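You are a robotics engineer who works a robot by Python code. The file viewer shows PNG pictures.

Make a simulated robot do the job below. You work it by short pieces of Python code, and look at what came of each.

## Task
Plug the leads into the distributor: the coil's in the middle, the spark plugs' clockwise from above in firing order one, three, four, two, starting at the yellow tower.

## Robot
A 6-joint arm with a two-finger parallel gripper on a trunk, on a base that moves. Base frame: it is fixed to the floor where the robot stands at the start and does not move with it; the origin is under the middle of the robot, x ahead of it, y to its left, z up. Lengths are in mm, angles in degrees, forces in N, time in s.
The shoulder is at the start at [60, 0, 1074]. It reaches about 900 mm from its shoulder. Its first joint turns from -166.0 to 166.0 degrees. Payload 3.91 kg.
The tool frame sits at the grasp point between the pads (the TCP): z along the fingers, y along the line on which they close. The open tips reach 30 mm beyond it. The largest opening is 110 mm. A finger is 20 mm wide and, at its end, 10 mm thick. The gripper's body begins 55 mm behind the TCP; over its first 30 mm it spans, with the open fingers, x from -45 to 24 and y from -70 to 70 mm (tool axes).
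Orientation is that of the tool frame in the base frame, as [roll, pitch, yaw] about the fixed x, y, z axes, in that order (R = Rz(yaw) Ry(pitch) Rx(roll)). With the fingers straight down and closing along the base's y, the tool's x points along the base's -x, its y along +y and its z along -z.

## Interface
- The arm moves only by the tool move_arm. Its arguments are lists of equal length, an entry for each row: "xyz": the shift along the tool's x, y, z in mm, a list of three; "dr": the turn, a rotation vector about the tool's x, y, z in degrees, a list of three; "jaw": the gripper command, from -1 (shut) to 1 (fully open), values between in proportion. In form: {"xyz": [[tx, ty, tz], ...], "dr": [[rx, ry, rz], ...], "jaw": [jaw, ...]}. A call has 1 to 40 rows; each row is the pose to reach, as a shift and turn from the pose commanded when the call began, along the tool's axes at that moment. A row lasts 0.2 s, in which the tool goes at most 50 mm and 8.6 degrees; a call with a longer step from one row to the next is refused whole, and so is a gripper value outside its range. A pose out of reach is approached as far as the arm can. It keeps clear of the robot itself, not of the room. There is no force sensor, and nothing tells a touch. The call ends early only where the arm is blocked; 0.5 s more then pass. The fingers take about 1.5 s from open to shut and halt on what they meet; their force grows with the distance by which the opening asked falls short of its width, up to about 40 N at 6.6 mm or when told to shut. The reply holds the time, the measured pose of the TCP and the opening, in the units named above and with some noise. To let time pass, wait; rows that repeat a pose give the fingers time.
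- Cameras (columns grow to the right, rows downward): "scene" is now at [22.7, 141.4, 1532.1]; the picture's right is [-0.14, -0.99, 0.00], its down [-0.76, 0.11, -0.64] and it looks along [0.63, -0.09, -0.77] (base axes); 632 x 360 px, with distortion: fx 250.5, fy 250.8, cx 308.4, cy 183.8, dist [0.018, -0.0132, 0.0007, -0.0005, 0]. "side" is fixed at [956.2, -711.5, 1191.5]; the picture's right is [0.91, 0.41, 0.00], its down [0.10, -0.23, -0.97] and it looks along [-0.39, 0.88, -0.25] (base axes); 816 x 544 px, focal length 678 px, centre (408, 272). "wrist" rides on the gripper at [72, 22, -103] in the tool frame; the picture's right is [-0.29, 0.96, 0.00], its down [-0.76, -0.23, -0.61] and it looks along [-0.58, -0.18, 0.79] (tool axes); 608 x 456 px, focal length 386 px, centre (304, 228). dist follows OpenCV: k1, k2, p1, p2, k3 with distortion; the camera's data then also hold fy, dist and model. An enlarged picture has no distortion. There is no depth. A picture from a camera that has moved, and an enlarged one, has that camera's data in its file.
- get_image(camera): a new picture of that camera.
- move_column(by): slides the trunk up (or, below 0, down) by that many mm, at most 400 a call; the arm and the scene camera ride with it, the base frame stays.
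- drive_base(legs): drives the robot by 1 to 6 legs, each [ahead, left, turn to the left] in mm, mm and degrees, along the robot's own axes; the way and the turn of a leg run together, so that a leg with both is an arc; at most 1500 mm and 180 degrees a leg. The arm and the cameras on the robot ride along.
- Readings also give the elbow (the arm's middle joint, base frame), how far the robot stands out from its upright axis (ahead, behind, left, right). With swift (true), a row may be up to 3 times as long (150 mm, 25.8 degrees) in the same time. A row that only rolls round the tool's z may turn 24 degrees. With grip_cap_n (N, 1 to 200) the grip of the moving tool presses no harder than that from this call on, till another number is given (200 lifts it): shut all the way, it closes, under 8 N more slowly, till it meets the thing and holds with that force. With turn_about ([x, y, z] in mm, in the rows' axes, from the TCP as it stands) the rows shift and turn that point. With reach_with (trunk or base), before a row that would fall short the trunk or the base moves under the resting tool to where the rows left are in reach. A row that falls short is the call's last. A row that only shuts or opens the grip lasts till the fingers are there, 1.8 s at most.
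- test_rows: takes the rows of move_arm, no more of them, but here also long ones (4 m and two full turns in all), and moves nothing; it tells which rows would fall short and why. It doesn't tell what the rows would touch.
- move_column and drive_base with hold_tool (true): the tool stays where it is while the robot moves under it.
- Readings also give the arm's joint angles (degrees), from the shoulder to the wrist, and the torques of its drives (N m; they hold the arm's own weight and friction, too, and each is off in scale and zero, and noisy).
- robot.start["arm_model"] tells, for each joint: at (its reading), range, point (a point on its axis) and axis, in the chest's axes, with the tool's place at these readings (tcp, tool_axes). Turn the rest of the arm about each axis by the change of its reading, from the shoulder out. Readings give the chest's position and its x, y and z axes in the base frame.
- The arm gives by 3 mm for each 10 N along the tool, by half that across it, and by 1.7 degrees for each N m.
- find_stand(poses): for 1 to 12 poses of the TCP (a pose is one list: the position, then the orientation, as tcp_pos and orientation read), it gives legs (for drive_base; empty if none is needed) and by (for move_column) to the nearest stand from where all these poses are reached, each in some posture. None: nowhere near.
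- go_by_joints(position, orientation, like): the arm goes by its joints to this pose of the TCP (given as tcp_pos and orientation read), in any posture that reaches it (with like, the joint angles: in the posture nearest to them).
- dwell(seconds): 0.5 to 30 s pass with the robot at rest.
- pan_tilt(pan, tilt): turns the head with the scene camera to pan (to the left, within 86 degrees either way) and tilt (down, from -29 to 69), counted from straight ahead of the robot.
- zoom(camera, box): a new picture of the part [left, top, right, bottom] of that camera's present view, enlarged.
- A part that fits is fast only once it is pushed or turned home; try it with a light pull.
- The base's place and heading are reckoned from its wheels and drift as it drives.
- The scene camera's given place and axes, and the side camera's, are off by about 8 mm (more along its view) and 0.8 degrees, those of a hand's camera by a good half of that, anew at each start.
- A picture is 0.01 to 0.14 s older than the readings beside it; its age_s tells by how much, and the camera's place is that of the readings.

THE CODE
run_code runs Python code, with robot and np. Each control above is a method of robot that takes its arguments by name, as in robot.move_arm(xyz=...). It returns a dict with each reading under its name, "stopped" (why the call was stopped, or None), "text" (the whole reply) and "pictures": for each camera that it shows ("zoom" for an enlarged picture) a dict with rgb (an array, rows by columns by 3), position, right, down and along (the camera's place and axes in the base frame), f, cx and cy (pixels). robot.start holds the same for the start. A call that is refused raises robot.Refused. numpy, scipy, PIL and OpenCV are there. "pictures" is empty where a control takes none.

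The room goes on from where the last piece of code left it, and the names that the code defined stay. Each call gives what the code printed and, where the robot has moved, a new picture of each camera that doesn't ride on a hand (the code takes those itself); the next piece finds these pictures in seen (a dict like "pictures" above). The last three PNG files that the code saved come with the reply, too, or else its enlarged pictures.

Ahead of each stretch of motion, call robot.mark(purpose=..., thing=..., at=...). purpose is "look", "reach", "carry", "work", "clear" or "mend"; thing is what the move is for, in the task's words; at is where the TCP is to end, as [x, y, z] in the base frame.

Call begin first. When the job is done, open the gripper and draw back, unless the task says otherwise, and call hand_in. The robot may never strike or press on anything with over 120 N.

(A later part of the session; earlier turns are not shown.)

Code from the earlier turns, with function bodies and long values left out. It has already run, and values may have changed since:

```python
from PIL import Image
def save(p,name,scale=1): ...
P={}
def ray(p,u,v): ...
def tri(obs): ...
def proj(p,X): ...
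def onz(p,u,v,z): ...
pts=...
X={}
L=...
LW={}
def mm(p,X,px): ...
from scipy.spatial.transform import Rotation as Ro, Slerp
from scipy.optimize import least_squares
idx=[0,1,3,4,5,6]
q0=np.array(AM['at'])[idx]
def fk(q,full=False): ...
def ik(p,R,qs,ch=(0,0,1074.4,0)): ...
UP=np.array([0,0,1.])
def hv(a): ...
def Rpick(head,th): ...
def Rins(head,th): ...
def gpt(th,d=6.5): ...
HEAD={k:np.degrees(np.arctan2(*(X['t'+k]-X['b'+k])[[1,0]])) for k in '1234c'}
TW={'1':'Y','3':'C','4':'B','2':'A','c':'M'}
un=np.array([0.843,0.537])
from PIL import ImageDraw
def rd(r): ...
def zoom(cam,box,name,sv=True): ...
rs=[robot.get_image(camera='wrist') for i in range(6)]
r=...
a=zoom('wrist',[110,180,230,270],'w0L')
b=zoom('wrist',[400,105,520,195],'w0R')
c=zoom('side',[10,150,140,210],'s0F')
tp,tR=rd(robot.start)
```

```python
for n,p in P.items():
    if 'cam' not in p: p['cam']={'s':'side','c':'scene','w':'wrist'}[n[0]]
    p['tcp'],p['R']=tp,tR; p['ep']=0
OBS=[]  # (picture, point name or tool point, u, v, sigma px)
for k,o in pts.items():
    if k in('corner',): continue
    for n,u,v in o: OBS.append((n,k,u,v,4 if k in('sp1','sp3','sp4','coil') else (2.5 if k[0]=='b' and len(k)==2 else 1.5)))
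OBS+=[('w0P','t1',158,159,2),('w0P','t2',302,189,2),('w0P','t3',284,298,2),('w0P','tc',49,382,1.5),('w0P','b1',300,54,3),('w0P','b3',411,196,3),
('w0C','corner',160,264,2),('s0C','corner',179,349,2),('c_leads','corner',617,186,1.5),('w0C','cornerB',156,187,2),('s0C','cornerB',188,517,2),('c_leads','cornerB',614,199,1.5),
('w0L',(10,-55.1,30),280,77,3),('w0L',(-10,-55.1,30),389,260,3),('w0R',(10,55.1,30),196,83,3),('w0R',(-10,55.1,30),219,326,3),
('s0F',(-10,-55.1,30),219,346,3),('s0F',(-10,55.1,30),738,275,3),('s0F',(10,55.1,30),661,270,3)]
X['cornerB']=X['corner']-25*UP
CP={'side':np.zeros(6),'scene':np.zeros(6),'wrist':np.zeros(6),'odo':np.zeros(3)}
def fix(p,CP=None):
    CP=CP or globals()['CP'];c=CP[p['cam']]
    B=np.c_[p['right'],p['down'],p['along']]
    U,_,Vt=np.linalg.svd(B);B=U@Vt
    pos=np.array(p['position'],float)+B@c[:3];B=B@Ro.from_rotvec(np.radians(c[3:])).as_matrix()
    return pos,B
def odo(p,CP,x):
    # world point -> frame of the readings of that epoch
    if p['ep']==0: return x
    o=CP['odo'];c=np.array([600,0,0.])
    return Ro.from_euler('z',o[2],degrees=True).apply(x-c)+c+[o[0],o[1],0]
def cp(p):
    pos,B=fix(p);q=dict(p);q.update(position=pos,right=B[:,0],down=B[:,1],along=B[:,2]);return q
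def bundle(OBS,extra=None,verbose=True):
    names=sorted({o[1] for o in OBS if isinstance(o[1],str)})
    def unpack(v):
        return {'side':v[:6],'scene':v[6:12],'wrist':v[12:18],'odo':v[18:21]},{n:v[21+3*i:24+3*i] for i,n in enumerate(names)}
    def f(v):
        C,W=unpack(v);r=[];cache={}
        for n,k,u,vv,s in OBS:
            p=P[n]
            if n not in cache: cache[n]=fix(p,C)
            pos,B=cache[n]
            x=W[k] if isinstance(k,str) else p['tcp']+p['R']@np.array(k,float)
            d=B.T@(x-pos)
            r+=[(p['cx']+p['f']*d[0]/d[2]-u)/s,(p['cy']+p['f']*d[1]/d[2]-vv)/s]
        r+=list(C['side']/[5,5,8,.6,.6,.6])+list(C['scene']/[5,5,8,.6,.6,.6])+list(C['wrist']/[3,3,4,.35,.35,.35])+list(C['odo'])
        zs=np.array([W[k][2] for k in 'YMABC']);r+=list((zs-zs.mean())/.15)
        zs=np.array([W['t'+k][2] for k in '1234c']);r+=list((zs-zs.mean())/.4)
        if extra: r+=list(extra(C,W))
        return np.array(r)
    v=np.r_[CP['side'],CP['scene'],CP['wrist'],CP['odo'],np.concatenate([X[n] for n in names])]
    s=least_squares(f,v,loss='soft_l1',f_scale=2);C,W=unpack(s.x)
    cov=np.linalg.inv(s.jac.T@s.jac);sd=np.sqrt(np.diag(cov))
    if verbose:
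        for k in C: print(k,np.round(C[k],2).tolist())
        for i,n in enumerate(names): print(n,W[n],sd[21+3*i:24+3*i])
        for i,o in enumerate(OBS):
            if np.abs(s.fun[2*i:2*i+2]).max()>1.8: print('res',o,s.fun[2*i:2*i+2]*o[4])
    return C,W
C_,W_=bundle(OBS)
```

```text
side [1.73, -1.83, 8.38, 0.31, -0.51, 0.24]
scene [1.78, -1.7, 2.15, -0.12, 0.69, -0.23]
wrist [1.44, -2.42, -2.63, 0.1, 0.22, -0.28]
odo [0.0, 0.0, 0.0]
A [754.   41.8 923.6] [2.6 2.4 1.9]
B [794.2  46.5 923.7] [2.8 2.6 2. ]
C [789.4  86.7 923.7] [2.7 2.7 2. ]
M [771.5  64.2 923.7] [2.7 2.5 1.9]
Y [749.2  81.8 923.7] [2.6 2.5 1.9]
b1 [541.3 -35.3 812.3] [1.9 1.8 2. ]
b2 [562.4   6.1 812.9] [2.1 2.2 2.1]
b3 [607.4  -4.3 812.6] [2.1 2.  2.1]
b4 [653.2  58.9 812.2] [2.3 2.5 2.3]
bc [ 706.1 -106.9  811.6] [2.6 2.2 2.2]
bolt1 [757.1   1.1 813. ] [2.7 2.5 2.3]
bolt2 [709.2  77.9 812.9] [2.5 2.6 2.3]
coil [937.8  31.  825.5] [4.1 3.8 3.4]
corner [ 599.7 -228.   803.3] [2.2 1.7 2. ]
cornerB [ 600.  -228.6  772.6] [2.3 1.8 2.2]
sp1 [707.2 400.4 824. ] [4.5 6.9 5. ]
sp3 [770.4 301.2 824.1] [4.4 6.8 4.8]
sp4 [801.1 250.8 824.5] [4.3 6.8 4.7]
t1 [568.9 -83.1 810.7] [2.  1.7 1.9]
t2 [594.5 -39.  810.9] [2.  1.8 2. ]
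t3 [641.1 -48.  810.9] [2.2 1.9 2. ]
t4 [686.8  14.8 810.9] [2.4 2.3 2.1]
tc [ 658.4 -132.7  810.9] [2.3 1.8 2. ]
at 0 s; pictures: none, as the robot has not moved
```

```python
CP.update(C_);X.update(W_)
TH=45
def jw(w): return float(np.clip(w/55-1,-1,1))
def smooth(t): t=np.clip(t,0,1);return t*t*(3-2*t)
def bez(ps,t):
    ps=[np.array(p,float) for p in ps]
    while len(ps)>1: ps=[a*(1-t)+b*t for a,b in zip(ps[:-1],ps[1:])]
    return ps[0]
def slerp(Ra,Rb,t): return Ro.from_rotvec(t*Ro.from_matrix(Rb@Ra.T).as_rotvec()).as_matrix()@Ra
def retime(fn,vmax=40,wmax=7.8,ease=(2,3),N=400):
    # fn(t)->(tcp,R,opening); rows evenly in cost with eased ends
    ts=np.linspace(0,1,N+1);S=[fn(t) for t in ts]
    vm=vmax if callable(vmax) else (lambda t:vmax)
    c=[max(np.linalg.norm(b[0]-a[0])/vm(t),np.degrees(Ro.from_matrix(b[1]@a[1].T).magnitude())/wmax,1e-9) for a,b,t in zip(S[:-1],S[1:],ts)]
    c=np.r_[0,np.cumsum(c)];n=1
    while True:
        w=np.array([min(1,(i+1)/(ease[0]+.5),(n-i)/(ease[1]+.5)) for i in range(n)])
        if w.sum()>=c[-1]: break
        n+=1
    s=np.cumsum(w)/w.sum()*c[-1]
    return [fn(float(np.interp(x,c,ts))) for x in s]
def relrows(rows,cmd):
    p,R=cmd
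    return dict(xyz=[(R.T@(r[0]-p)).round(3).tolist() for r in rows],dr=[np.degrees(Ro.from_matrix(R.T@r[1]).as_rotvec()).round(3).tolist() for r in rows],jaw=[jw(r[2]) for r in rows])
ST={}
def note(r):
    ST['r']=r;ST['tcp'],ST['R']=rd(r);ST['w']=r['grip_width']
    if 'joint angles' in r: ST['q']=np.array(r['joint angles'])[idx]
    if 'chest position' in r: ST['ch']=(*r['chest position'],r['robot x, y, heading'][2])
def run(rows,**kw):
    r=robot.move_arm(**relrows(rows,ST['cmd']),**kw);note(r)
    if r['stopped']: print('STOPPED',r['text'])
    ST['cmd']=(rows[-1][0].copy(),rows[-1][1].copy());ST['jaw']=rows[-1][2]
    print('t',r['clock'],'rows',len(rows),'tcp',ST['tcp'],'err',ST['tcp']-ST['cmd'][0],np.degrees(Ro.from_matrix(ST['R']@ST['cmd'][1].T).as_rotvec()).round(2).tolist(),'w',ST['w'],'q',ST['q'],'tq',r.get('joint torques'))
    return r
def box(xr,yr,zr,n=5): return np.array([[x,y,z] for x in np.linspace(*xr,n) for y in np.linspace(*yr,2*n) for z in np.linspace(*zr,n)])
BODY=np.r_[box((-45,24),(-72,72),(-85,-55)),box((-45,35),(-78,78),(-125,-85)),box((50,100),(-3,50),(-140,-85)),box((-50,50),(-50,50),(-250,-125))]
def check(rows,q,ch,show=True):
    Q=[];mn=[1e9,1e9];e=0
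    for p,R,w in rows:
        q,err=ik(p,R,q,ch);Q.append(q);e=max(e,err)
        B=p+BODY@R.T
        rr=np.linalg.norm(B[:,:2]-X['M'][:2],axis=1)-42;zz=B[:,2]-(X['M'][2]+45)
        mn[0]=min(mn[0],np.hypot(np.maximum(rr,0),np.maximum(zz,0)).min());mn[1]=min(mn[1],B[:,2].min()-803)
    Q=np.array(Q)
    if show: print('n',len(rows),'ikerr %.1f'%e,'body-cap %.0f body-table %.0f'%tuple(mn),'qmin',Q.min(0),'qmax',Q.max(0),'dqmax',np.abs(np.diff(Q,axis=0)).max(0) if len(Q)>1 else 0)
    return q
def plugpose(k):
    d=X['t'+k]-X['b'+k];head=np.degrees(np.arctan2(d[1],d[0]))
    G=(X['t'+k]+X['b'+k])/2-7.5*hv(head)   # 35 mm behind the tip, 20 mm behind the boot's face
    return G,head
g=gpt(TH)
G,head=plugpose('4');R4=Rpick(head,TH);pa=tp+[180,-185,0];pb=G+40*UP-R4@g
def f(t): return bez([pa,pa+[30,120,0],pb+[-50,-30,130],pb],t),slerp(tR,R4,min(1,t/.92)),110+(34-110)*smooth(t/.7)
rows=retime(f);ch=(180,-185,1074.4,0)
q=check(rows,q0,ch)
for k in '43c12':
    G,head=plugpose(k);R=Rpick(head,TH);q1,e=ik(G-R@g,R,[-30,70,80,-50 if k!='c' else -10,60,-30],ch)
    R2=Rins(6,TH);G2=X[TW[k]]+42*UP
    rows=retime(lambda t:(bez([G,G+120*UP,G2+[-60,0,30],G2],t)-slerp(R,R2,t)@g,slerp(R,R2,t),0))
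    print(k,q1,round(e,1));print(check(rows,q1,ch))
```

```text
n 20 ikerr 0.0 body-cap 45 body-table 77 qmin [-47.3  -0.5  82.5 -51.9  62.3 -46.5] qmax [ 30.7  57.6 106.8  -1.3  76.8 -25.7] dqmax [7.6 4.8 2.8 3.5 1.7 3.3]
4 [-47.1  62.8  81.1 -53.6  60.  -42.1] 0.0
n 20 ikerr 0.0 body-cap 20 body-table 45 qmin [-46.7  36.2  81.7 -71.4  16.9 -40.7] qmax [-28.9  61.3  91.4 -33.3  59.5  87.2] dqmax [ 1.3  3.5  1.2  9.4  3.5 15.2]
[-28.9  40.4  91.4 -71.4  16.9  87.2]
3 [-45.8  57.5  97.5 -60.8  53.3 -31.5] 0.0
n 20 ikerr 0.0 body-cap 37 body-table 45 qmin [-45.4  35.4  87.8 -67.3  20.8 -30.4] qmax [-33.6  55.7  99.6 -34.7  52.7  86.1] dqmax [ 1.2  3.8  1.2  7.6  2.8 13.5]
[-33.6  42.3  87.8 -67.3  20.8  86.1]
c [-13.8  75.9  48.4 -10.4  99.6 -12.2] 0.0
n 14 ikerr 0.0 body-cap 8 body-table 53 qmin [-32.4  35.5  52.  -74.5  19.1 -11.4] qmax [-13.7  72.5  93.6  -5.   96.5  92.9] dqmax [ 2.5  7.   6.3 17.5  8.  19.4]
[-32.4  39.3  93.6 -74.5  19.1  92.9]
1 [-49.4  55.1 107.  -56.7  53.  -21.2] 0.0
n 20 ikerr 0.0 body-cap 63 body-table 45 qmin [-48.8  30.   95.3 -76.   21.4 -20.2] qmax [-36.   53.1 109.7 -35.   52.4  97.3] dqmax [ 1.4  4.4  1.6  9.2  2.9 14.7]
[-36.   38.4  95.3 -76.   21.4  97.3]
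2 [-51.5  56.6 100.8 -56.3  54.8 -27. ] 0.0
n 20 ikerr 0.0 body-cap 63 body-table 45 qmin [-51.   30.   99.  -82.5  17.6 -25.8] qmax [-31.1  54.7 104.3 -36.9  54.2 100.4] dqmax [ 1.6  4.1  1.2 10.9  3.2 16.6]
[-31.1  36.5  99.  -82.5  17.6 100.4]
at 0 s; pictures: none, as the robot has not moved
```

```python
G,head=plugpose('4');R4=Rpick(head,TH);pb=G+40*UP-R4@g
robot.mark(purpose='reach',thing='spark plug lead 4',at=(G-R4@g).round(1).tolist())
r=robot.drive_base(legs=[[180,-185,0]]);note(r);print(r['text'])
ST['cmd']=(ST['tcp'].copy(),ST['R'].copy())
def shot(cam,Xc,half,name,sv=True):
    # enlarged picture round a base-frame point; half: half width in mm
    r=robot.get_image(camera=cam);p=r['pictures'][cam];p['cam']=cam
    q=cp(p);uv=proj(q,Xc);z=(np.array(Xc)-q['position'])@q['along'];H,W=p['rgb'].shape[:2]
    hw=min(half*p['f']/z,W/2);hh=hw*H/W
    u=np.clip(uv[0],hw,W-hw);v=np.clip(uv[1],hh,H-hh)
    p=zoom(cam,[u-hw,v-hh,u+hw,v+hh],name,sv);p.update(tcp=ST['tcp'].copy(),R=ST['R'].copy(),w=ST['w'],ep=1);return p
if not r['stopped']:
    shot('side',ST['tcp']+[0,0,-25],70,'s1F')
    pa,Ra=ST['cmd']
    rows=retime(lambda t:(bez([pa,pa+[30,120,0],pb+[-50,-30,130],pb],t),slerp(Ra,R4,min(1,t/.92)),110+(34-110)*smooth(t/.7)))
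    check(rows,ST['q'],ST['ch']);run(rows)
    shot('side',G+20*UP,65,'s2')
    p=robot.get_image(camera='wrist')['pictures']['wrist'];p.update(cam='wrist',tcp=ST['tcp'].copy(),R=ST['R'].copy(),w=ST['w'],ep=1);P['w2']=p;save(p,'w2.png',1.5)
```

```text
clock: 1.9
tcp_pos: [489.0, -349.5, 1128.9]
orientation: [-180.0, 0.0, 179.9]
grip_width: 110.2
joint angles: [33.3, 1.2, 0.0, 101.8, 0.0, 77.0, -33.3]
joint torques: [-0.2, -6.5, 0.02, -7.16, -0.15, -0.14, 0.1]
elbow: [222.2, -174.9, 1439.7]
trunk travel left (down, up): [-514.0, 76.0]
robot x, y, heading: [179.9, -185.8, 0.1]
stands out: [362.0, 296.0, 296.0, 296.0]
chest position: [181.2, -185.0, 1072.9]
chest axes: [[1.0, -0.0012, 0.0003], [0.0012, 1.0, -0.0006], [-0.0003, 0.0006, 1.0]]
head pan, tilt: [-8.1, 50.3]
n 20 ikerr 0.0 body-cap 45 body-table 77 qmin [-47.3  -0.7  82.7 -51.8  62.4 -46.5] qmax [ 31.2  57.3 106.8  -1.3  77.1 -25.8] dqmax [7.6 4.8 2.8 3.5 1.7 3.3]
t 6.9 rows 20 tcp [658.6  54.3 874.1] err [1.7 0.2 0.8] [-0.12, -0.0, 0.25] w 34.3 q [-47.3  57.2  82.8 -51.9  62.4 -45.6] tq [0.46, -20.57, 0.03, -4.06, -0.61, 0.51, 0.06]
at 7 s; pictures: scene, side, s1F.png, s2.png, w2.png
```

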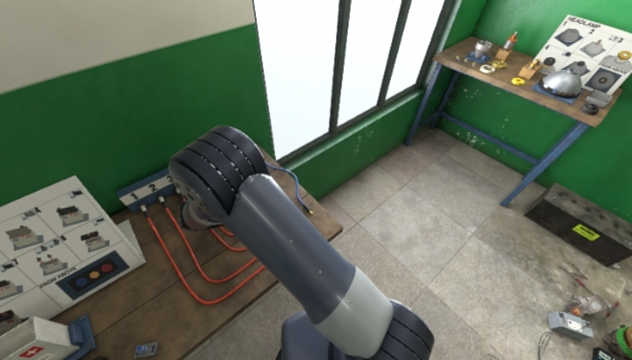

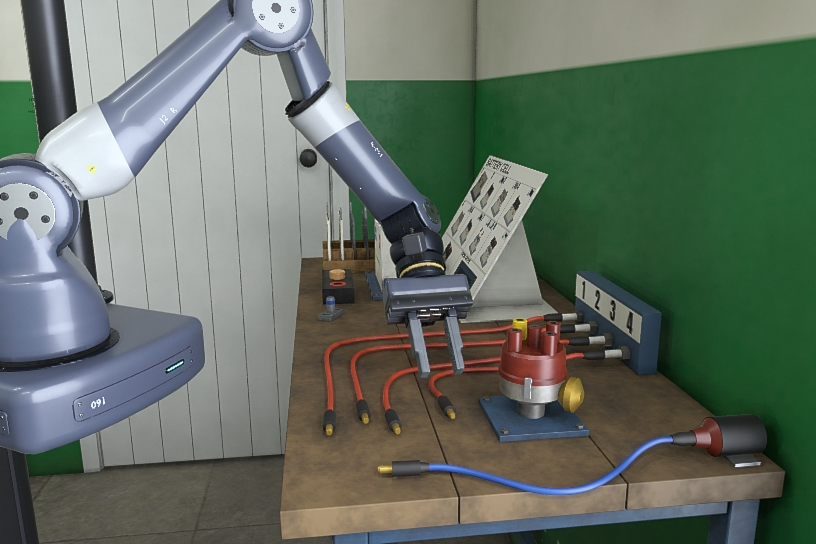

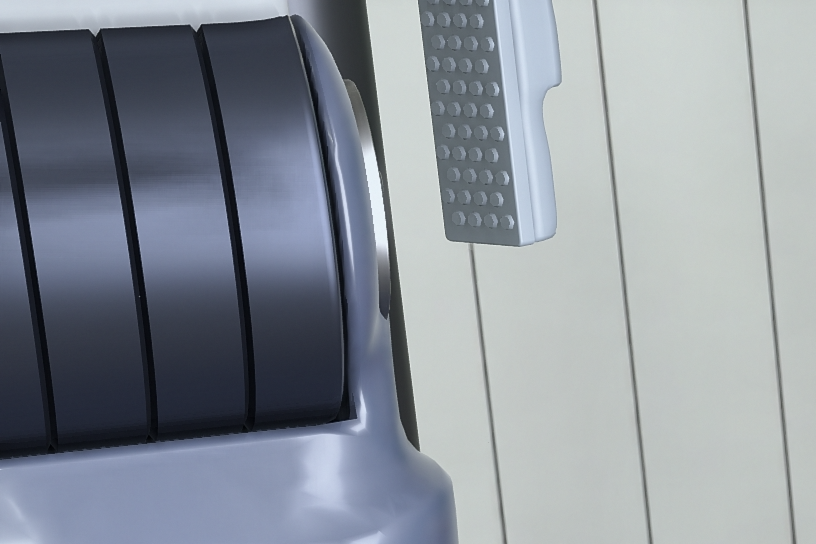

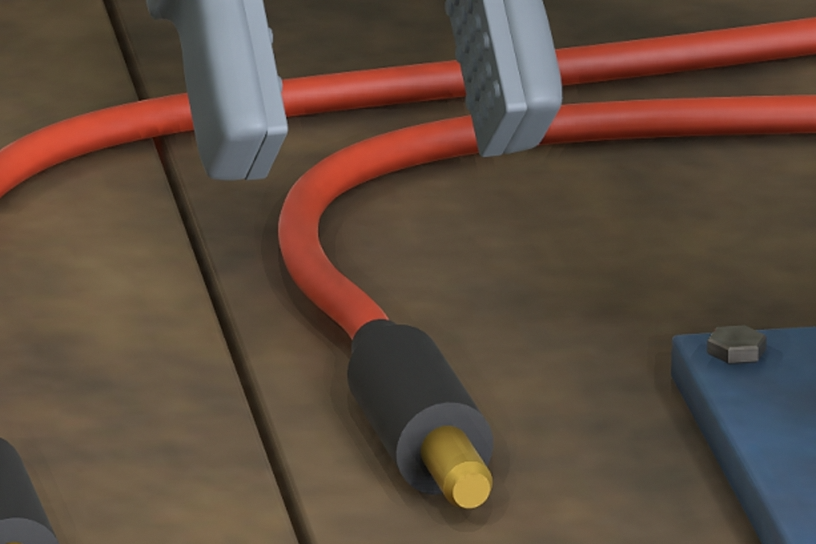

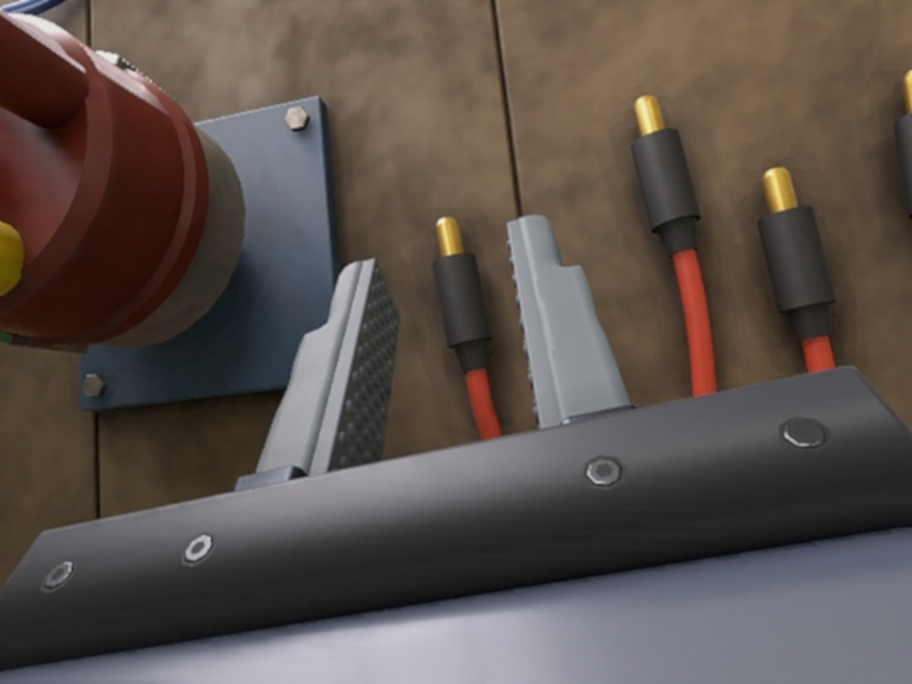

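```python
def wz(box,name,sv=True,cam='wrist'):
    p=zoom(cam,box,name,sv);p.update(tcp=ST['tcp'].copy(),R=ST['R'].copy(),w=ST['w'],ep=1);return p
wz([220,130,380,250],'w2a');wz([400,50,608,230],'w2b');wz([30,50,240,280],'w2c')
```

```text
at 7 s; pictures: w2a.png, w2b.png, w2c.png
```

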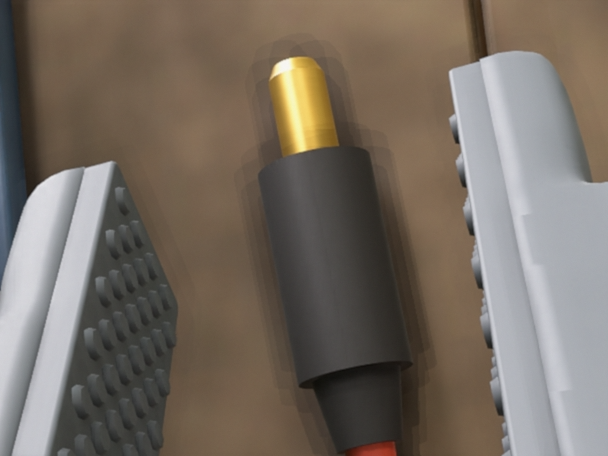

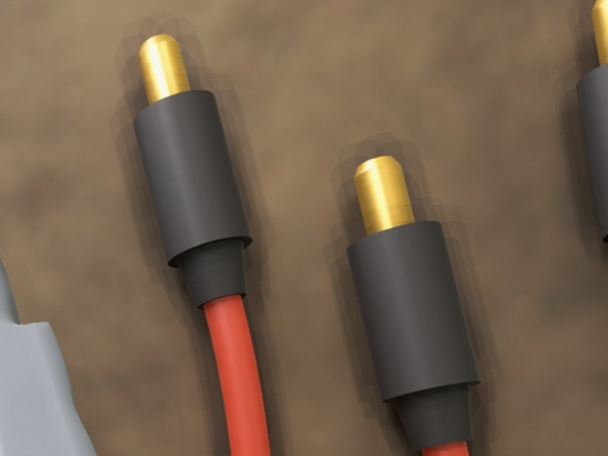

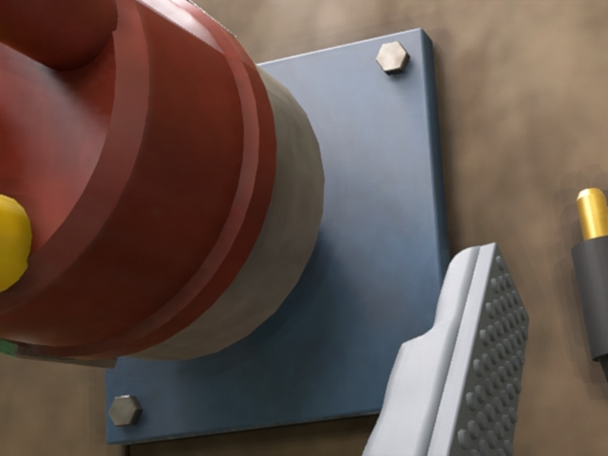

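```python
CP['odo']=np.zeros(4)
def ep0(p,C):
    if p['ep']!=0: return np.eye(3),np.zeros(3)
    o=C['odo'];c=np.array([0,0,0.]);R=Ro.from_euler('z',o[3],degrees=True).as_matrix();return R,o[:3]
def bundle(OBS,extra=None,verbose=True):
    names=sorted({o[1] for o in OBS if isinstance(o[1],str)})
    poses=sorted({tuple(P[o[0]]['tcp']) for o in OBS})
    n0=22+3*len(names)
    def unpack(v):
        return {'side':v[:6],'scene':v[6:12],'wrist':v[12:18],'odo':v[18:22]},{n:v[22+3*i:25+3*i] for i,n in enumerate(names)},{k:v[n0+6*i:n0+6*i+6] for i,k in enumerate(poses)}
    def f(v):
        C,W,E=unpack(v);r=[];cache={}
        for n,k,u,vv,s in OBS:
            p=P[n]
            if n not in cache:
                pos,B=fix(p,C);Ro_,to=ep0(p,C);e=E[tuple(p['tcp'])];Re=Ro.from_rotvec(np.radians(e[3:])).as_matrix()
                tcp=Ro_@(p['tcp']+e[:3])+to;Rt=Ro_@Re@p['R']
                if p['cam']=='wrist': pos=tcp+Ro_@Re@(pos-p['tcp']);B=Ro_@Re@B
                elif p['cam']=='scene': pos=Ro_@pos+to;B=Ro_@B
                cache[n]=pos,B,tcp,Rt
            pos,B,tcp,Rt=cache[n]
            x=W[k] if isinstance(k,str) else tcp+Rt@np.array(k,float)
            d=B.T@(x-pos)
            r+=[(p['cx']+p['f']*d[0]/d[2]-u)/s,(p['cy']+p['f']*d[1]/d[2]-vv)/s]
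        r+=list(C['side']/[5,5,8,.6,.6,.6])+list(C['scene']/[5,5,8,.6,.6,.6])+list(C['wrist']/[3,3,4,.35,.35,.35])+list(C['odo']/[4,4,1,.4])
        for e in E.values(): r+=list(e/[.5,.5,.5,.08,.08,.08])
        zs=np.array([W[k][2] for k in 'YMABC']);r+=list((zs-zs.mean())/.15)
        zs=np.array([W['t'+k][2] for k in '1234c']);r+=list((zs-zs.mean())/.4)
        for k in '1234c':
            t,b=W['t'+k],W['b'+k]
            if 'f'+k in W: r+=list((W['f'+k]-(t+(b-t)*15/55))/.4)
            if 'r'+k in W: r+=list((W['r'+k]-(t+(b-t)*45/55))/.4)
        if extra: r+=list(extra(C,W))
        return np.array(r)
    v=np.r_[CP['side'],CP['scene'],CP['wrist'],CP['odo'],np.concatenate([X[n] for n in names]),np.zeros(6*len(poses))]
    s=least_squares(f,v,loss='soft_l1',f_scale=2);C,W,E=unpack(s.x)
    cov=np.linalg.inv(s.jac.T@s.jac);sd=np.sqrt(np.diag(cov))
    if verbose:
        for k in C: print(k,np.round(C[k],2).tolist())
        for i,n in enumerate(names): print(n,W[n],sd[22+3*i:25+3*i])
        for k,e in E.items(): print('pose',np.round(k),np.round(e,2).tolist())
        for i,o in enumerate(OBS):
            if np.abs(s.fun[2*i:2*i+2]).max()>1.8: print('res',o,s.fun[2*i:2*i+2]*o[4])
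    return C,W
h=17.15
OBS+=[('w2a',(10,-h,30),116,160,2.5),('w2a',(-10,-h,30),179,308,2.5),('w2a',(10,h,30),448,70,2.5),
('w2a','f4',314,163,1.5),('w2a','r4',355.5,375,1.5),('w2a','t4',294,62,3),('w2a','b4',370,449,3),
('w2b','f3',174,105.5,1.5),('w2b','r3',210,252.5,1.5),('w2b','t3',158,40,3),('w2b','b3',222,301,3),
('w2b','f2',394,237,1.5),('w2b','r2',431.5,391.5,1.5),('w2b','t2',375,162,3),
('w2c','bolt1',392,56,1.5),('w2c','bolt2',123,410,1.5),('s2','bolt2',737,337,2),('s2','t4',472,490,1.2),('s2','f4',445,448,1.5),
('s2',(10,h,30),287,126,2),('s2',(-10,h,30),266,180,2),('s2',(10,-h,30),506,106,2),('s2',(-10,-h,30),482,156,2),
('s1F',(-10,55.1,30),520,246,2.5),('s1F',(10,55.1,30),447,240,2.5),
('s_plugs','f3',432,254,1.5),('s_plugs','f2',293,208,1.5)]
for k in '234':
    X['f'+k]=X['t'+k]+(X['b'+k]-X['t'+k])*15/55;X['r'+k]=X['t'+k]+(X['b'+k]-X['t'+k])*45/55
C_,W_=bundle(OBS)
for k in '234': print(k,np.linalg.norm(W_['t'+k]-W_['b'+k]),np.linalg.norm(W_['f'+k]-W_['r'+k]))
```

```text
side [0.2, 1.91, -4.94, 0.43, -0.03, 0.2]
scene [1.29, -4.54, -8.91, -0.39, 0.35, -0.59]
wrist [-0.56, -1.81, -3.28, 0.32, 0.7, -0.22]
odo [4.23, 0.34, -0.26, -0.54]
A [761.9  41.7 921.6] [0.7 1.2 0.6]
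B [802.7  46.4 921.6] [0.8 1.3 0.6]
C [798.1  87.5 921.6] [0.8 1.3 0.6]
M [779.8  64.5 921.7] [0.7 1.2 0.6]
Y [757.3  82.5 921.7] [0.7 1.2 0.6]
b1 [546.7 -36.3 809. ] [0.9 1.  1. ]
b2 [569.3   5.5 809.1] [0.8 0.8 1. ]
b3 [614.9  -4.7 808.6] [0.6 0.7 0.9]
b4 [660.4  58.5 808.8] [0.6 0.6 0.9]
bc [ 712.6 -109.   807.9] [1.  1.3 1. ]
bolt1 [764.5   0.2 809.1] [0.8 0.7 0.7]
bolt2 [714.8  87.6 806.2] [0.7 0.9 0.8]
coil [948.2  31.  821.4] [2.4 2.8 2.5]
corner [ 604.  -231.1  799. ] [1.  0.8 0.8]
cornerB [ 604.3 -231.5  767.9] [1.  0.8 0.8]
f2 [592.  -27.8 807.5] [0.6 0.6 0.6]
f3 [639.  -37.8 807.7] [0.6 0.6 0.6]
f4 [685.   26.2 807.4] [0.6 0.6 0.6]
r2 [575.4  -2.8 808.7] [0.6 0.6 0.9]
r3 [621.  -12.7 808.3] [0.6 0.6 0.9]
r4 [666.5  50.4 808.5] [0.6 0.6 0.9]
sp1 [716.9 406.7 820.7] [3.9 5.8 4.4]
sp3 [780.4 305.6 820.8] [3.6 6.  4.1]
sp4 [811.2 254.4 821.2] [3.4 6.1 4. ]
t1 [574.3 -84.7 807.2] [0.7 0.8 0.6]
t2 [600.5 -40.2 807.3] [0.6 0.6 0.6]
t3 [647.7 -49.7 807.4] [0.6 0.6 0.6]
t4 [694.2  14.4 807.2] [0.6 0.6 0.6]
tc [ 664.3 -135.2  807.2] [0.8 0.7 0.6]
pose [ 309. -163. 1129.] [0.05, 0.02, -0.12, 0.01, -0.01, -0.03]
pose [ 489. -350. 1129.] [0.23, 0.27, 0.03, 0.0, -0.0, -0.01]
pose [659.  54. 874.] [-0.3, -0.26, 0.05, -0.01, -0.04, 0.01]
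res ('c_dist', 'bolt2', 304, 314, 1.5) [-15.1   7.9]
res ('w0L', (10, -55.1, 30), 280, 77, 3) [ 7.1 -0.4]
res ('w0L', (-10, -55.1, 30), 389, 260, 3) [10.   3.6]
res ('w0R', (10, 55.1, 30), 196, 83, 3) [5.6 4. ]
res ('w2a', (10, -17.15, 30), 116, 160, 2.5) [-5.4 -4.2]
res ('w2a', (10, 17.15, 30), 448, 70, 2.5) [-15.   -1.4]
res ('w2a', 'f4', 314, 163, 1.5) [-2.8  0.1]
res ('w2c', 'bolt2', 123, 410, 1.5) [284.5  -3.3]
res ('s2', 'f4', 445, 448, 1.5) [-3.  -0.2]
res ('s2', (10, 17.15, 30), 287, 126, 2) [10.3  1.1]
res ('s2', (-10, 17.15, 30), 266, 180, 2) [ 7.3 -3.5]
res ('s2', (-10, -17.15, 30), 482, 156, 2) [-4.2  0.2]
2 55.35887035245081 30.086640063798846
3 55.63970904877608 30.836263942555306
4 55.63334706648955 30.43846799951704
at 7 s; pictures: none, as the robot has not moved
```

```python
OBS=[o for o in OBS if not(o[0]=='w2c' and o[1]=='bolt2')]
def widen(o,d): 
    return o if isinstance(o[1],str) else (o[0],(o[1][0],o[1][1]+np.sign(o[1][1])*d,o[1][2]),*o[2:])
OBS=[widen(o,0.9) for o in OBS]
C_,W_=bundle(OBS)
for k in '234': print(k,np.linalg.norm(W_['t'+k]-W_['b'+k]),np.linalg.norm(W_['f'+k]-W_['r'+k]))
```

```text
side [1.37, 2.8, -6.08, 0.49, -0.06, 0.33]
scene [0.72, -2.95, -5.72, -0.16, 0.54, -0.17]
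wrist [0.6, -2.0, -5.74, 0.14, 0.25, -0.24]
odo [2.33, 0.51, 0.19, -0.3]
A [762.9  40.8 921.5] [0.7 1.1 0.6]
B [803.7  45.2 921.6] [0.7 1.2 0.6]
C [799.1  86.3 921.6] [0.7 1.3 0.6]
M [780.8  63.5 921.6] [0.7 1.2 0.6]
Y [758.3  81.5 921.6] [0.7 1.2 0.6]
b1 [546.6 -35.9 808.8] [0.9 1.  1. ]
b2 [569.1   5.8 809.1] [0.7 0.8 0.9]
b3 [614.8  -4.5 808.5] [0.6 0.7 0.9]
b4 [660.6  59.2 808.4] [0.6 0.6 0.9]
bc [ 713.2 -109.4  807.7] [1.  1.3 1. ]
bolt1 [765.6   0.1 809.1] [0.7 0.7 0.7]
bolt2 [717.6  78.2 809.8] [0.7 1.1 0.8]
coil [949.2  29.3 821.7] [2.3 2.8 2.5]
corner [ 604.7 -231.9  799.4] [1.  0.8 0.8]
cornerB [ 604.9 -232.4  768.3] [1.  0.8 0.8]
f2 [591.9 -27.7 807.4] [0.6 0.6 0.7]
f3 [639.2 -37.8 807.5] [0.6 0.6 0.6]
f4 [685.4  26.5 807. ] [0.6 0.6 0.6]
r2 [575.1  -2.6 808.7] [0.6 0.6 0.9]
r3 [621.  -12.6 808.2] [0.6 0.6 0.9]
r4 [666.8  51.  808.1] [0.6 0.6 0.9]
sp1 [718.  405.4 821.2] [3.9 5.8 4.4]
sp3 [781.5 304.3 821.2] [3.6 6.  4.1]
sp4 [812.1 253.1 821.4] [3.4 6.1 4. ]
t1 [574.4 -84.5 807. ] [0.7 0.8 0.6]
t2 [600.5 -40.1 807.2] [0.6 0.6 0.6]
t3 [647.9 -49.7 807.2] [0.6 0.6 0.6]
t4 [694.6  14.4 806.9] [0.6 0.6 0.6]
tc [ 664.8 -135.5  807.1] [0.8 0.7 0.6]
pose [ 309. -163. 1129.] [0.03, 0.02, 0.01, 0.02, -0.01, -0.01]
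pose [ 489. -350. 1129.] [0.08, 0.15, 0.23, 0.01, -0.0, -0.0]
pose [659.  54. 874.] [-0.14, -0.13, -0.26, 0.02, -0.06, 0.01]
res ('w0L', (10, np.float64(-56.0), 30), 280, 77, 3) [10.7  1. ]
res ('w0L', (-10, np.float64(-56.0), 30), 389, 260, 3) [12.3  1.4]
res ('w0R', (10, np.float64(56.0), 30), 196, 83, 3) [8.2 4.6]
res ('w2a', (10, np.float64(-18.049999999999997), 30), 116, 160, 2.5) [-9.5 -1.4]
res ('w2a', (-10, np.float64(-18.049999999999997), 30), 179, 308, 2.5) [-7.3  0.3]
res ('w2a', (10, np.float64(18.049999999999997), 30), 448, 70, 2.5) [-8.1 -1.8]
2 55.615190029742685 30.29098509344677
3 56.04041897342614 31.090759128652287
4 56.27164844343182 30.77876239755809
at 7 s; pictures: none, as the robot has not moved
```

```python
CP.update(C_);X.update(W_)
def line(p1,R1,w1,vmax=22,ease=(1,2),comp=True):
    # straight move of the measured pose to (p1,R1)
    pa,Ra=ST['cmd'];w0=ST['jaw']
    if comp: p1=p1-(ST['tcp']-pa)
    return retime(lambda t:(pa+(p1-pa)*t,slerp(Ra,R1,t),w0+(w1-w0)*t),vmax=vmax,ease=ease,N=60)
def descend(G,R,w,gg=None):
    gg=g if gg is None else gg
    pa,Ra=ST['cmd'];w0=ST['jaw'];p1=G-R@gg-(ST['tcp']-pa)
    return retime(lambda t:(bez([pa,p1+UP*.6*(pa[2]-p1[2]),p1],t),slerp(Ra,R,min(1,2*t)),w0+(w-w0)*t),vmax=16,ease=(1,2),N=60)
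d=X['f4']-X['r4'];head=np.degrees(np.arctan2(d[1],d[0]));G=X['f4']-20*hv(head);G[2]=807.5
R=Rpick(head,TH);print(head,G)
rows=descend(G,R,30);rows.append((rows[-1][0],rows[-1][1],0))
run(rows)
shot('side',G+8*UP,55,'s3');wz([220,100,400,260],'w3')
```

```text
-52.77493627352482 [673.3  42.5 807.5]
t 8.8 rows 5 tcp [665.4  53.9 830.1] err [2.3 0.4 1.6] [-0.04, 0.06, 0.0] w 14.2 q [-46.7  63.4  80.2 -53.8  59.9 -42.5] tq [-0.56, -19.49, 0.0, -2.87, -0.13, 0.41, 0.07]
at 9 s; pictures: scene, side, s3.png, w3.png
```

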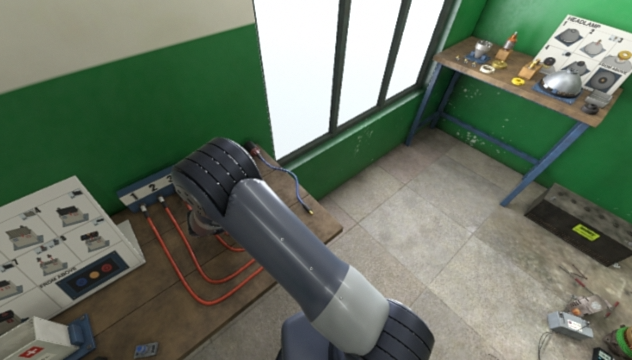

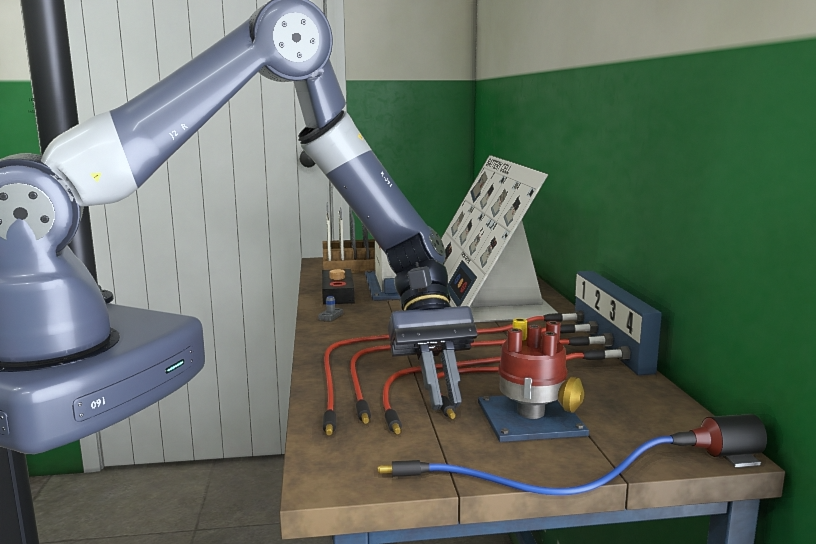

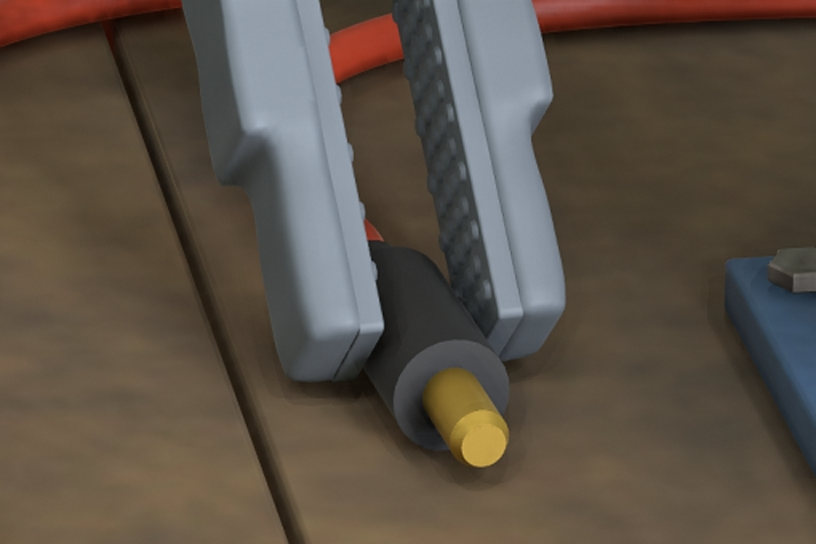

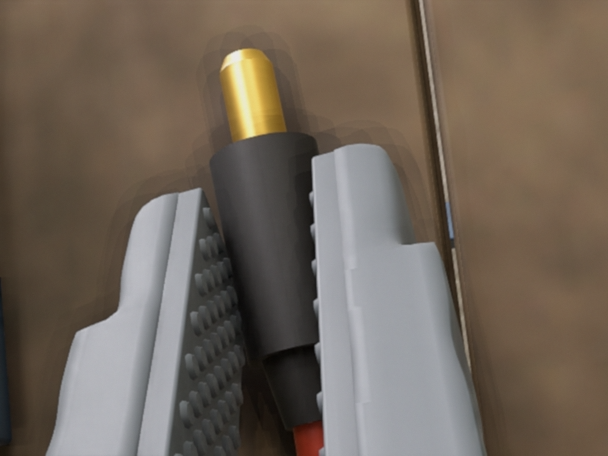

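```python
def tri2(obs): return tri([(cp(P[n]),u,v) for n,u,v in obs])
t,e1=tri2([('s3',484,445),('w3',246,56)]);f_,e2=tri2([('s3',451,396),('w3',263.5,149)])
toT=lambda x:ST['R'].T@(x-ST['tcp'])
print(t,e1,f_,e2,toT(t),toT(f_))
aT=np.array([np.sin(np.radians(TH)),0,np.cos(np.radians(TH))]);print('nominal',g+35*aT,g+20*aT)
p=cp(P['c_leads']);Rq,tq=ep0(p,CP);p.update(position=Rq@p['position']+tq,right=Rq@p['right'],down=Rq@p['down'],along=Rq@p['along'])
for k,v in L.items():
    zs=[821,811]+[803]*(len(v)-3)+[808]
    w=np.array([onz(p,u,vv,z) for (u,vv),z in zip(v,zs)]);LW[k]=w
    print(k,np.linalg.norm(np.diff(w,axis=0),axis=1).sum(),w[0],w[-1])
tipT=toT(t)
def carry(tipT,Rend,tipEnd,c1,c2,tend=.9,tstart=.06,gg=None,vmax=30):
    gg=g if gg is None else gg
    pa,Ra=ST['cmd'];Ga=pa+Ra@gg;Gb=tipEnd-Rend@tipT+Rend@gg-(ST['tcp']-pa)
    def fn(t):
        s=np.clip((t-tstart)/(tend-tstart),0,1);Rt=slerp(Ra,Rend,s)
        return bez([Ga,Ga+c1,Gb+c2,Gb],t)-Rt@gg,Rt,0
    return retime(fn,vmax=vmax,wmax=7.5)
def tipcheck(rows,tipT,src):
    for p,R,w in rows:
        t=p+R@tipT;b=t-55*R@aT
        print(t,'r %.0f'%np.linalg.norm(t[:2]-X['M'][:2]),'chord %.0f'%np.linalg.norm(b-src))
rows=carry(tipT,Rins(6,TH),X['B']+7*UP,np.array([-10,10,150]),np.array([-70,10,12]))
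check(rows,ST['q'],ST['ch']);tipcheck(rows,tipT,X['sp4'])
```

```text
[694.7  14.9 806.8] [np.float64(0.2779133559105968), np.float64(0.27791335591086025)] [685.9  26.7 806.8] [np.float64(0.45624976278612167), np.float64(0.45624976278604235)] [18.   0.2 51. ] [ 7.6  0.1 40.6]
nominal [19.3  0.  50.2] [ 8.7  0.  39.5]
1 627.2770818727661 [719.  405.8 821. ] [544.9 -36.7 808. ]
2 524.6509859644923 [749.9 353.8 821. ] [569.8   3.1 808. ]
3 423.4608605098073 [783.4 305.  821. ] [615.3  -8.3 808. ]
4 314.0330344054827 [814.1 253.6 821. ] [661.2  57.5 808. ]
c 307.3795567321224 [948.7  26.3 821. ] [ 709.2 -111.6  808. ]
n 23 ikerr 0.0 body-cap 31 body-table 44 qmin [-46.8  36.   81.1 -75.1  16.4 -43.2] qmax [-28.3  61.9  94.8 -34.6  61.   91.2] dqmax [ 1.1  3.2  2.1 10.4  3.3 16.4]
[691.8  15.3 816.7] r 101 chord 247
[690.8  16.1 835.7] r 102 chord 247
[689.   15.9 850.3] r 103 chord 245
[688.1  16.  863.3] r 104 chord 245
[687.8  16.3 874.9] r 104 chord 245
[688.4  16.9 885. ] r 104 chord 246
[689.7  17.8 893.9] r 102 chord 247
[691.8  19.  901.5] r 100 chord 248
[694.6  20.4 908.1] r 96 chord 249
[698.2  22.1 913.5] r 92 chord 251
[702.5  24.  918.1] r 88 chord 252
[707.5  26.1 921.8] r 82 chord 254
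[713.3  28.4 924.7] r 76 chord 255
[719.7  30.8 926.9] r 69 chord 257
[726.7  33.3 928.5] r 62 chord 258
[734.4  35.9 929.6] r 54 chord 259
[742.6  38.4 930.2] r 46 chord 260
[751.4  40.9 930.5] r 37 chord 261
[760.8  43.3 930.4] r 28 chord 263
[770.5  45.5 930.1] r 21 chord 263
[779.2  47.2 929.7] r 16 chord 264
[793.3  45.9 928.2] r 22 chord 264
[801.3  44.8 927. ] r 28 chord 263
at 9 s; pictures: none, as the robot has not moved
```

```python
RI=Rins(6,TH)
rows=carry(tipT,RI,X['B']+7*UP,np.array([-10,10,155]),np.array([-70,10,18]))
robot.mark(purpose='carry',thing='spark plug lead 4',at=(X['B']-15*UP-RI@tipT).round(1).tolist())
run(rows)
shot('side',X['B']+25*UP,60,'s4');shot('wrist',X['B']+15*UP,45,'w4')
p=robot.get_image(camera='wrist')['pictures']['wrist'];save(p,'w4full.png',1.5)
```

```text
t 14.0 rows 23 tcp [781.1  42.  976.5] err [ 2.9 -0.2  0.7] [-0.23, 0.18, 0.29] w 14.2 q [-28.3  41.   90.7 -70.3  16.4  85.4] tq [0.91, -18.27, 0.06, -6.47, -0.26, 0.05, 0.1]
at 14 s; pictures: scene, side, s4.png, w4.png, w4full.png
```

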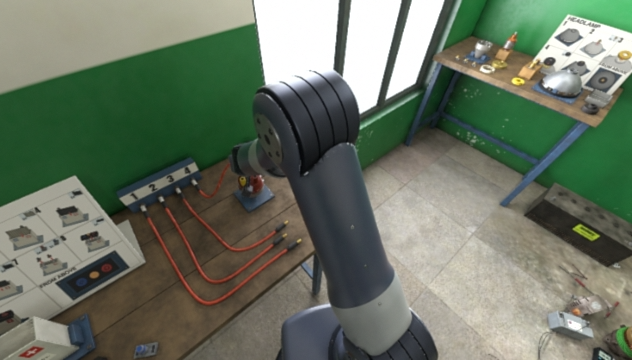

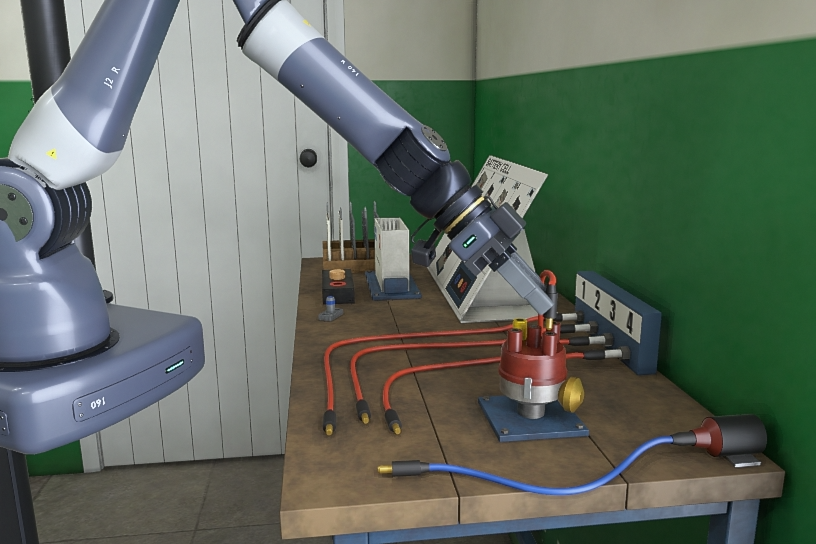

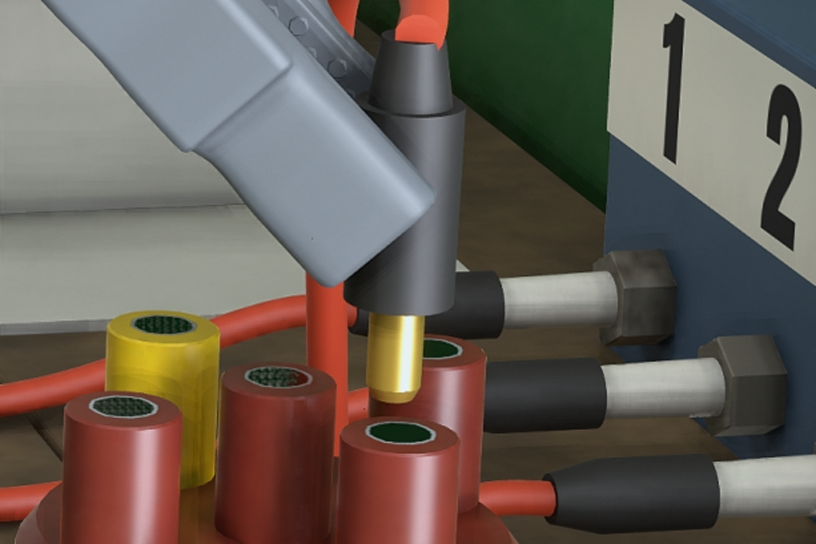

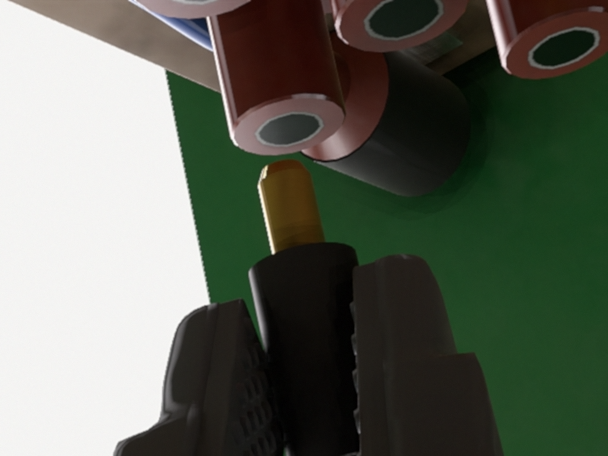

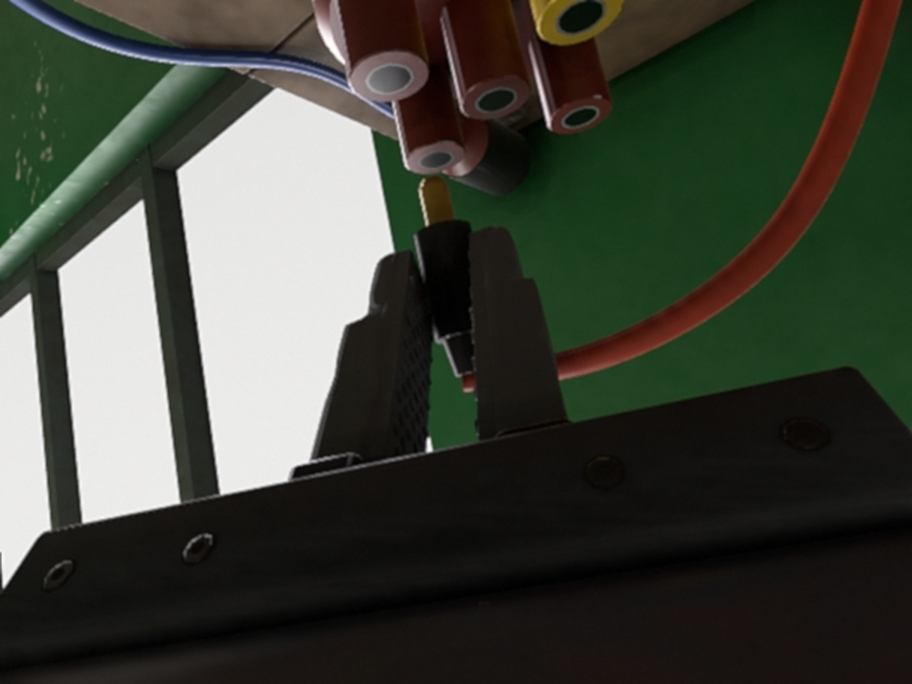

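```python
def circ(c,a,r,n=48):
    a=a/np.linalg.norm(a);e1=np.cross(a,[.3,.5,.81]);e1/=np.linalg.norm(e1);e2=np.cross(a,e1)
    return [c+r*(np.cos(t)*e1+np.sin(t)*e2) for t in np.linspace(0,2*np.pi,n+1)]
def overlay(name,circles,out,sc=2,crop=None):
    p=cp(P[name]);im=Image.fromarray(p['rgb']);im=im.resize((im.width*sc,im.height*sc),Image.LANCZOS)
    if p['cam']=='wrist': im=im.point(lambda v:int(255*(v/255)**.7))
    d=ImageDraw.Draw(im)
    for c in circles: d.line([tuple((proj(p,x))*sc) for x in c],fill=(0,255,255),width=1)
    if crop: im=im.crop([c*sc for c in crop])
    im.save(out)
def plugc(t,a): return [circ(t,a,2.9),circ(t-1.4*a,a,4.1),circ(t-15*a,a,8.1),circ(t-45*a,a,8.1)]
H,eh=tri2([('s4',400,432),('w4',289,129)])
c_,e1=tri2([('s4',393,389),('w4',284.5,179)]);f_,e2=tri2([('s4',399.5,301),('w4',303.5,261)])
r_,e3=tri2([('s4',411,105),('w4',303.5+(303.5-284.5)*2.2,261+(261-179)*2.2)])
print(H,eh,c_,e1,f_,e2,r_,e3,toT(c_),toT(f_))
a=(f_-r_)/np.linalg.norm(f_-r_);print(a*100,ST['R']@aT*100)
t=c_+1.4*a
cs=plugc(t,a)+[circ(H,UP,5.3),circ(H,UP,9)]
overlay('s4',cs,'o1.png',crop=[250,60,550,480]);overlay('w4',cs,'o2.png',crop=[170,60,430,420])
print('offset',H-t)
```

```text
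[803.3  46.2 921.2] [np.float64(0.20168109844599438), np.float64(0.2016810984459857)] [802.6  43.9 928.8] [np.float64(0.08436193163016849), np.float64(0.08436193163013445)] [802.7  44.3 942.1] [np.float64(0.2038670505176183), np.float64(0.20386705051752557)] [802.6  45.3 970.7] [np.float64(1.2853179232202006), np.float64(1.2853179232200926)] [18.3 -0.3 49.1] [ 8.8  0.  39.8]
[  0.4  -3.4 -99.9] [  -0.3   -0.4 -100. ]
offset [ 0.7  2.3 -6.2]
at 14 s; pictures: o1.png, o2.png
```

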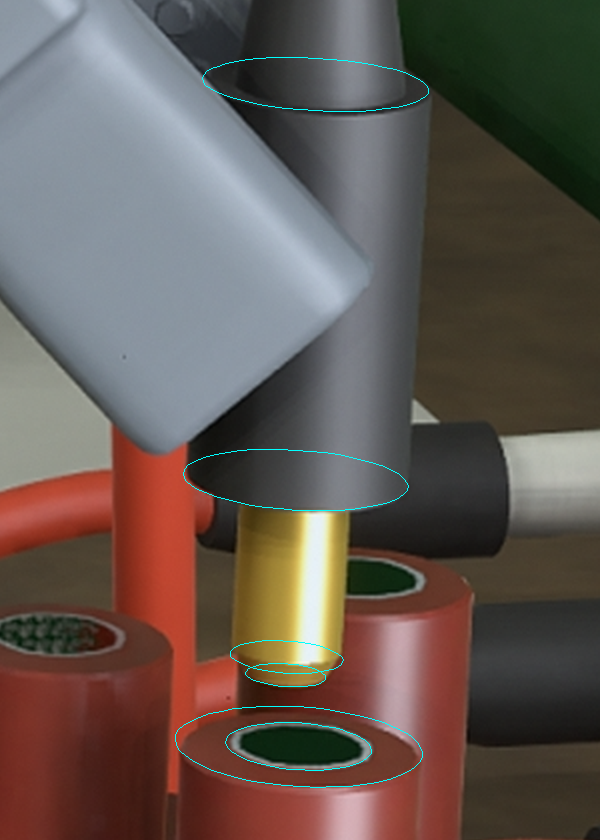

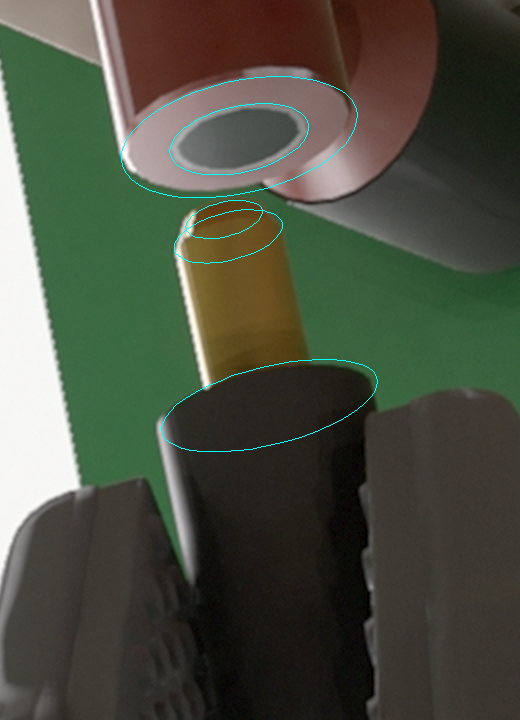

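```python
def shift(d,vmax=8,ease=(1,1),w=None,dR=None,about=None):
    pa,Ra=ST['cmd'];w0=ST['jaw'];w1=w0 if w is None else w
    def fn(t):
        if dR is None: return pa+np.array(d)*t,Ra,w0+(w1-w0)*t
        Rt=Ro.from_rotvec(np.radians(dR)*t).as_matrix()@Ra
        return pa+Ra@about-Rt@about+np.array(d)*t,Rt,w0+(w1-w0)*t
    return retime(fn,vmax=vmax,ease=ease,N=40)
run(shift([0.55,2.1,-4.0]))
shot('side',X['B']+8*UP,30,'s5');shot('wrist',X['B']+8*UP,25,'w5')
```

```text
t 14.4 rows 1 tcp [779.9  44.8 972.4] err [1.2 0.5 0.6] [-0.23, 0.18, 0.19] w 14.2 q [-28.6  41.6  90.5 -71.8  16.5  87.2] tq [0.3, -19.34, 0.02, -6.5, -0.28, -0.02, 0.09]
at 14 s; pictures: scene, side, s5.png, w5.png
```

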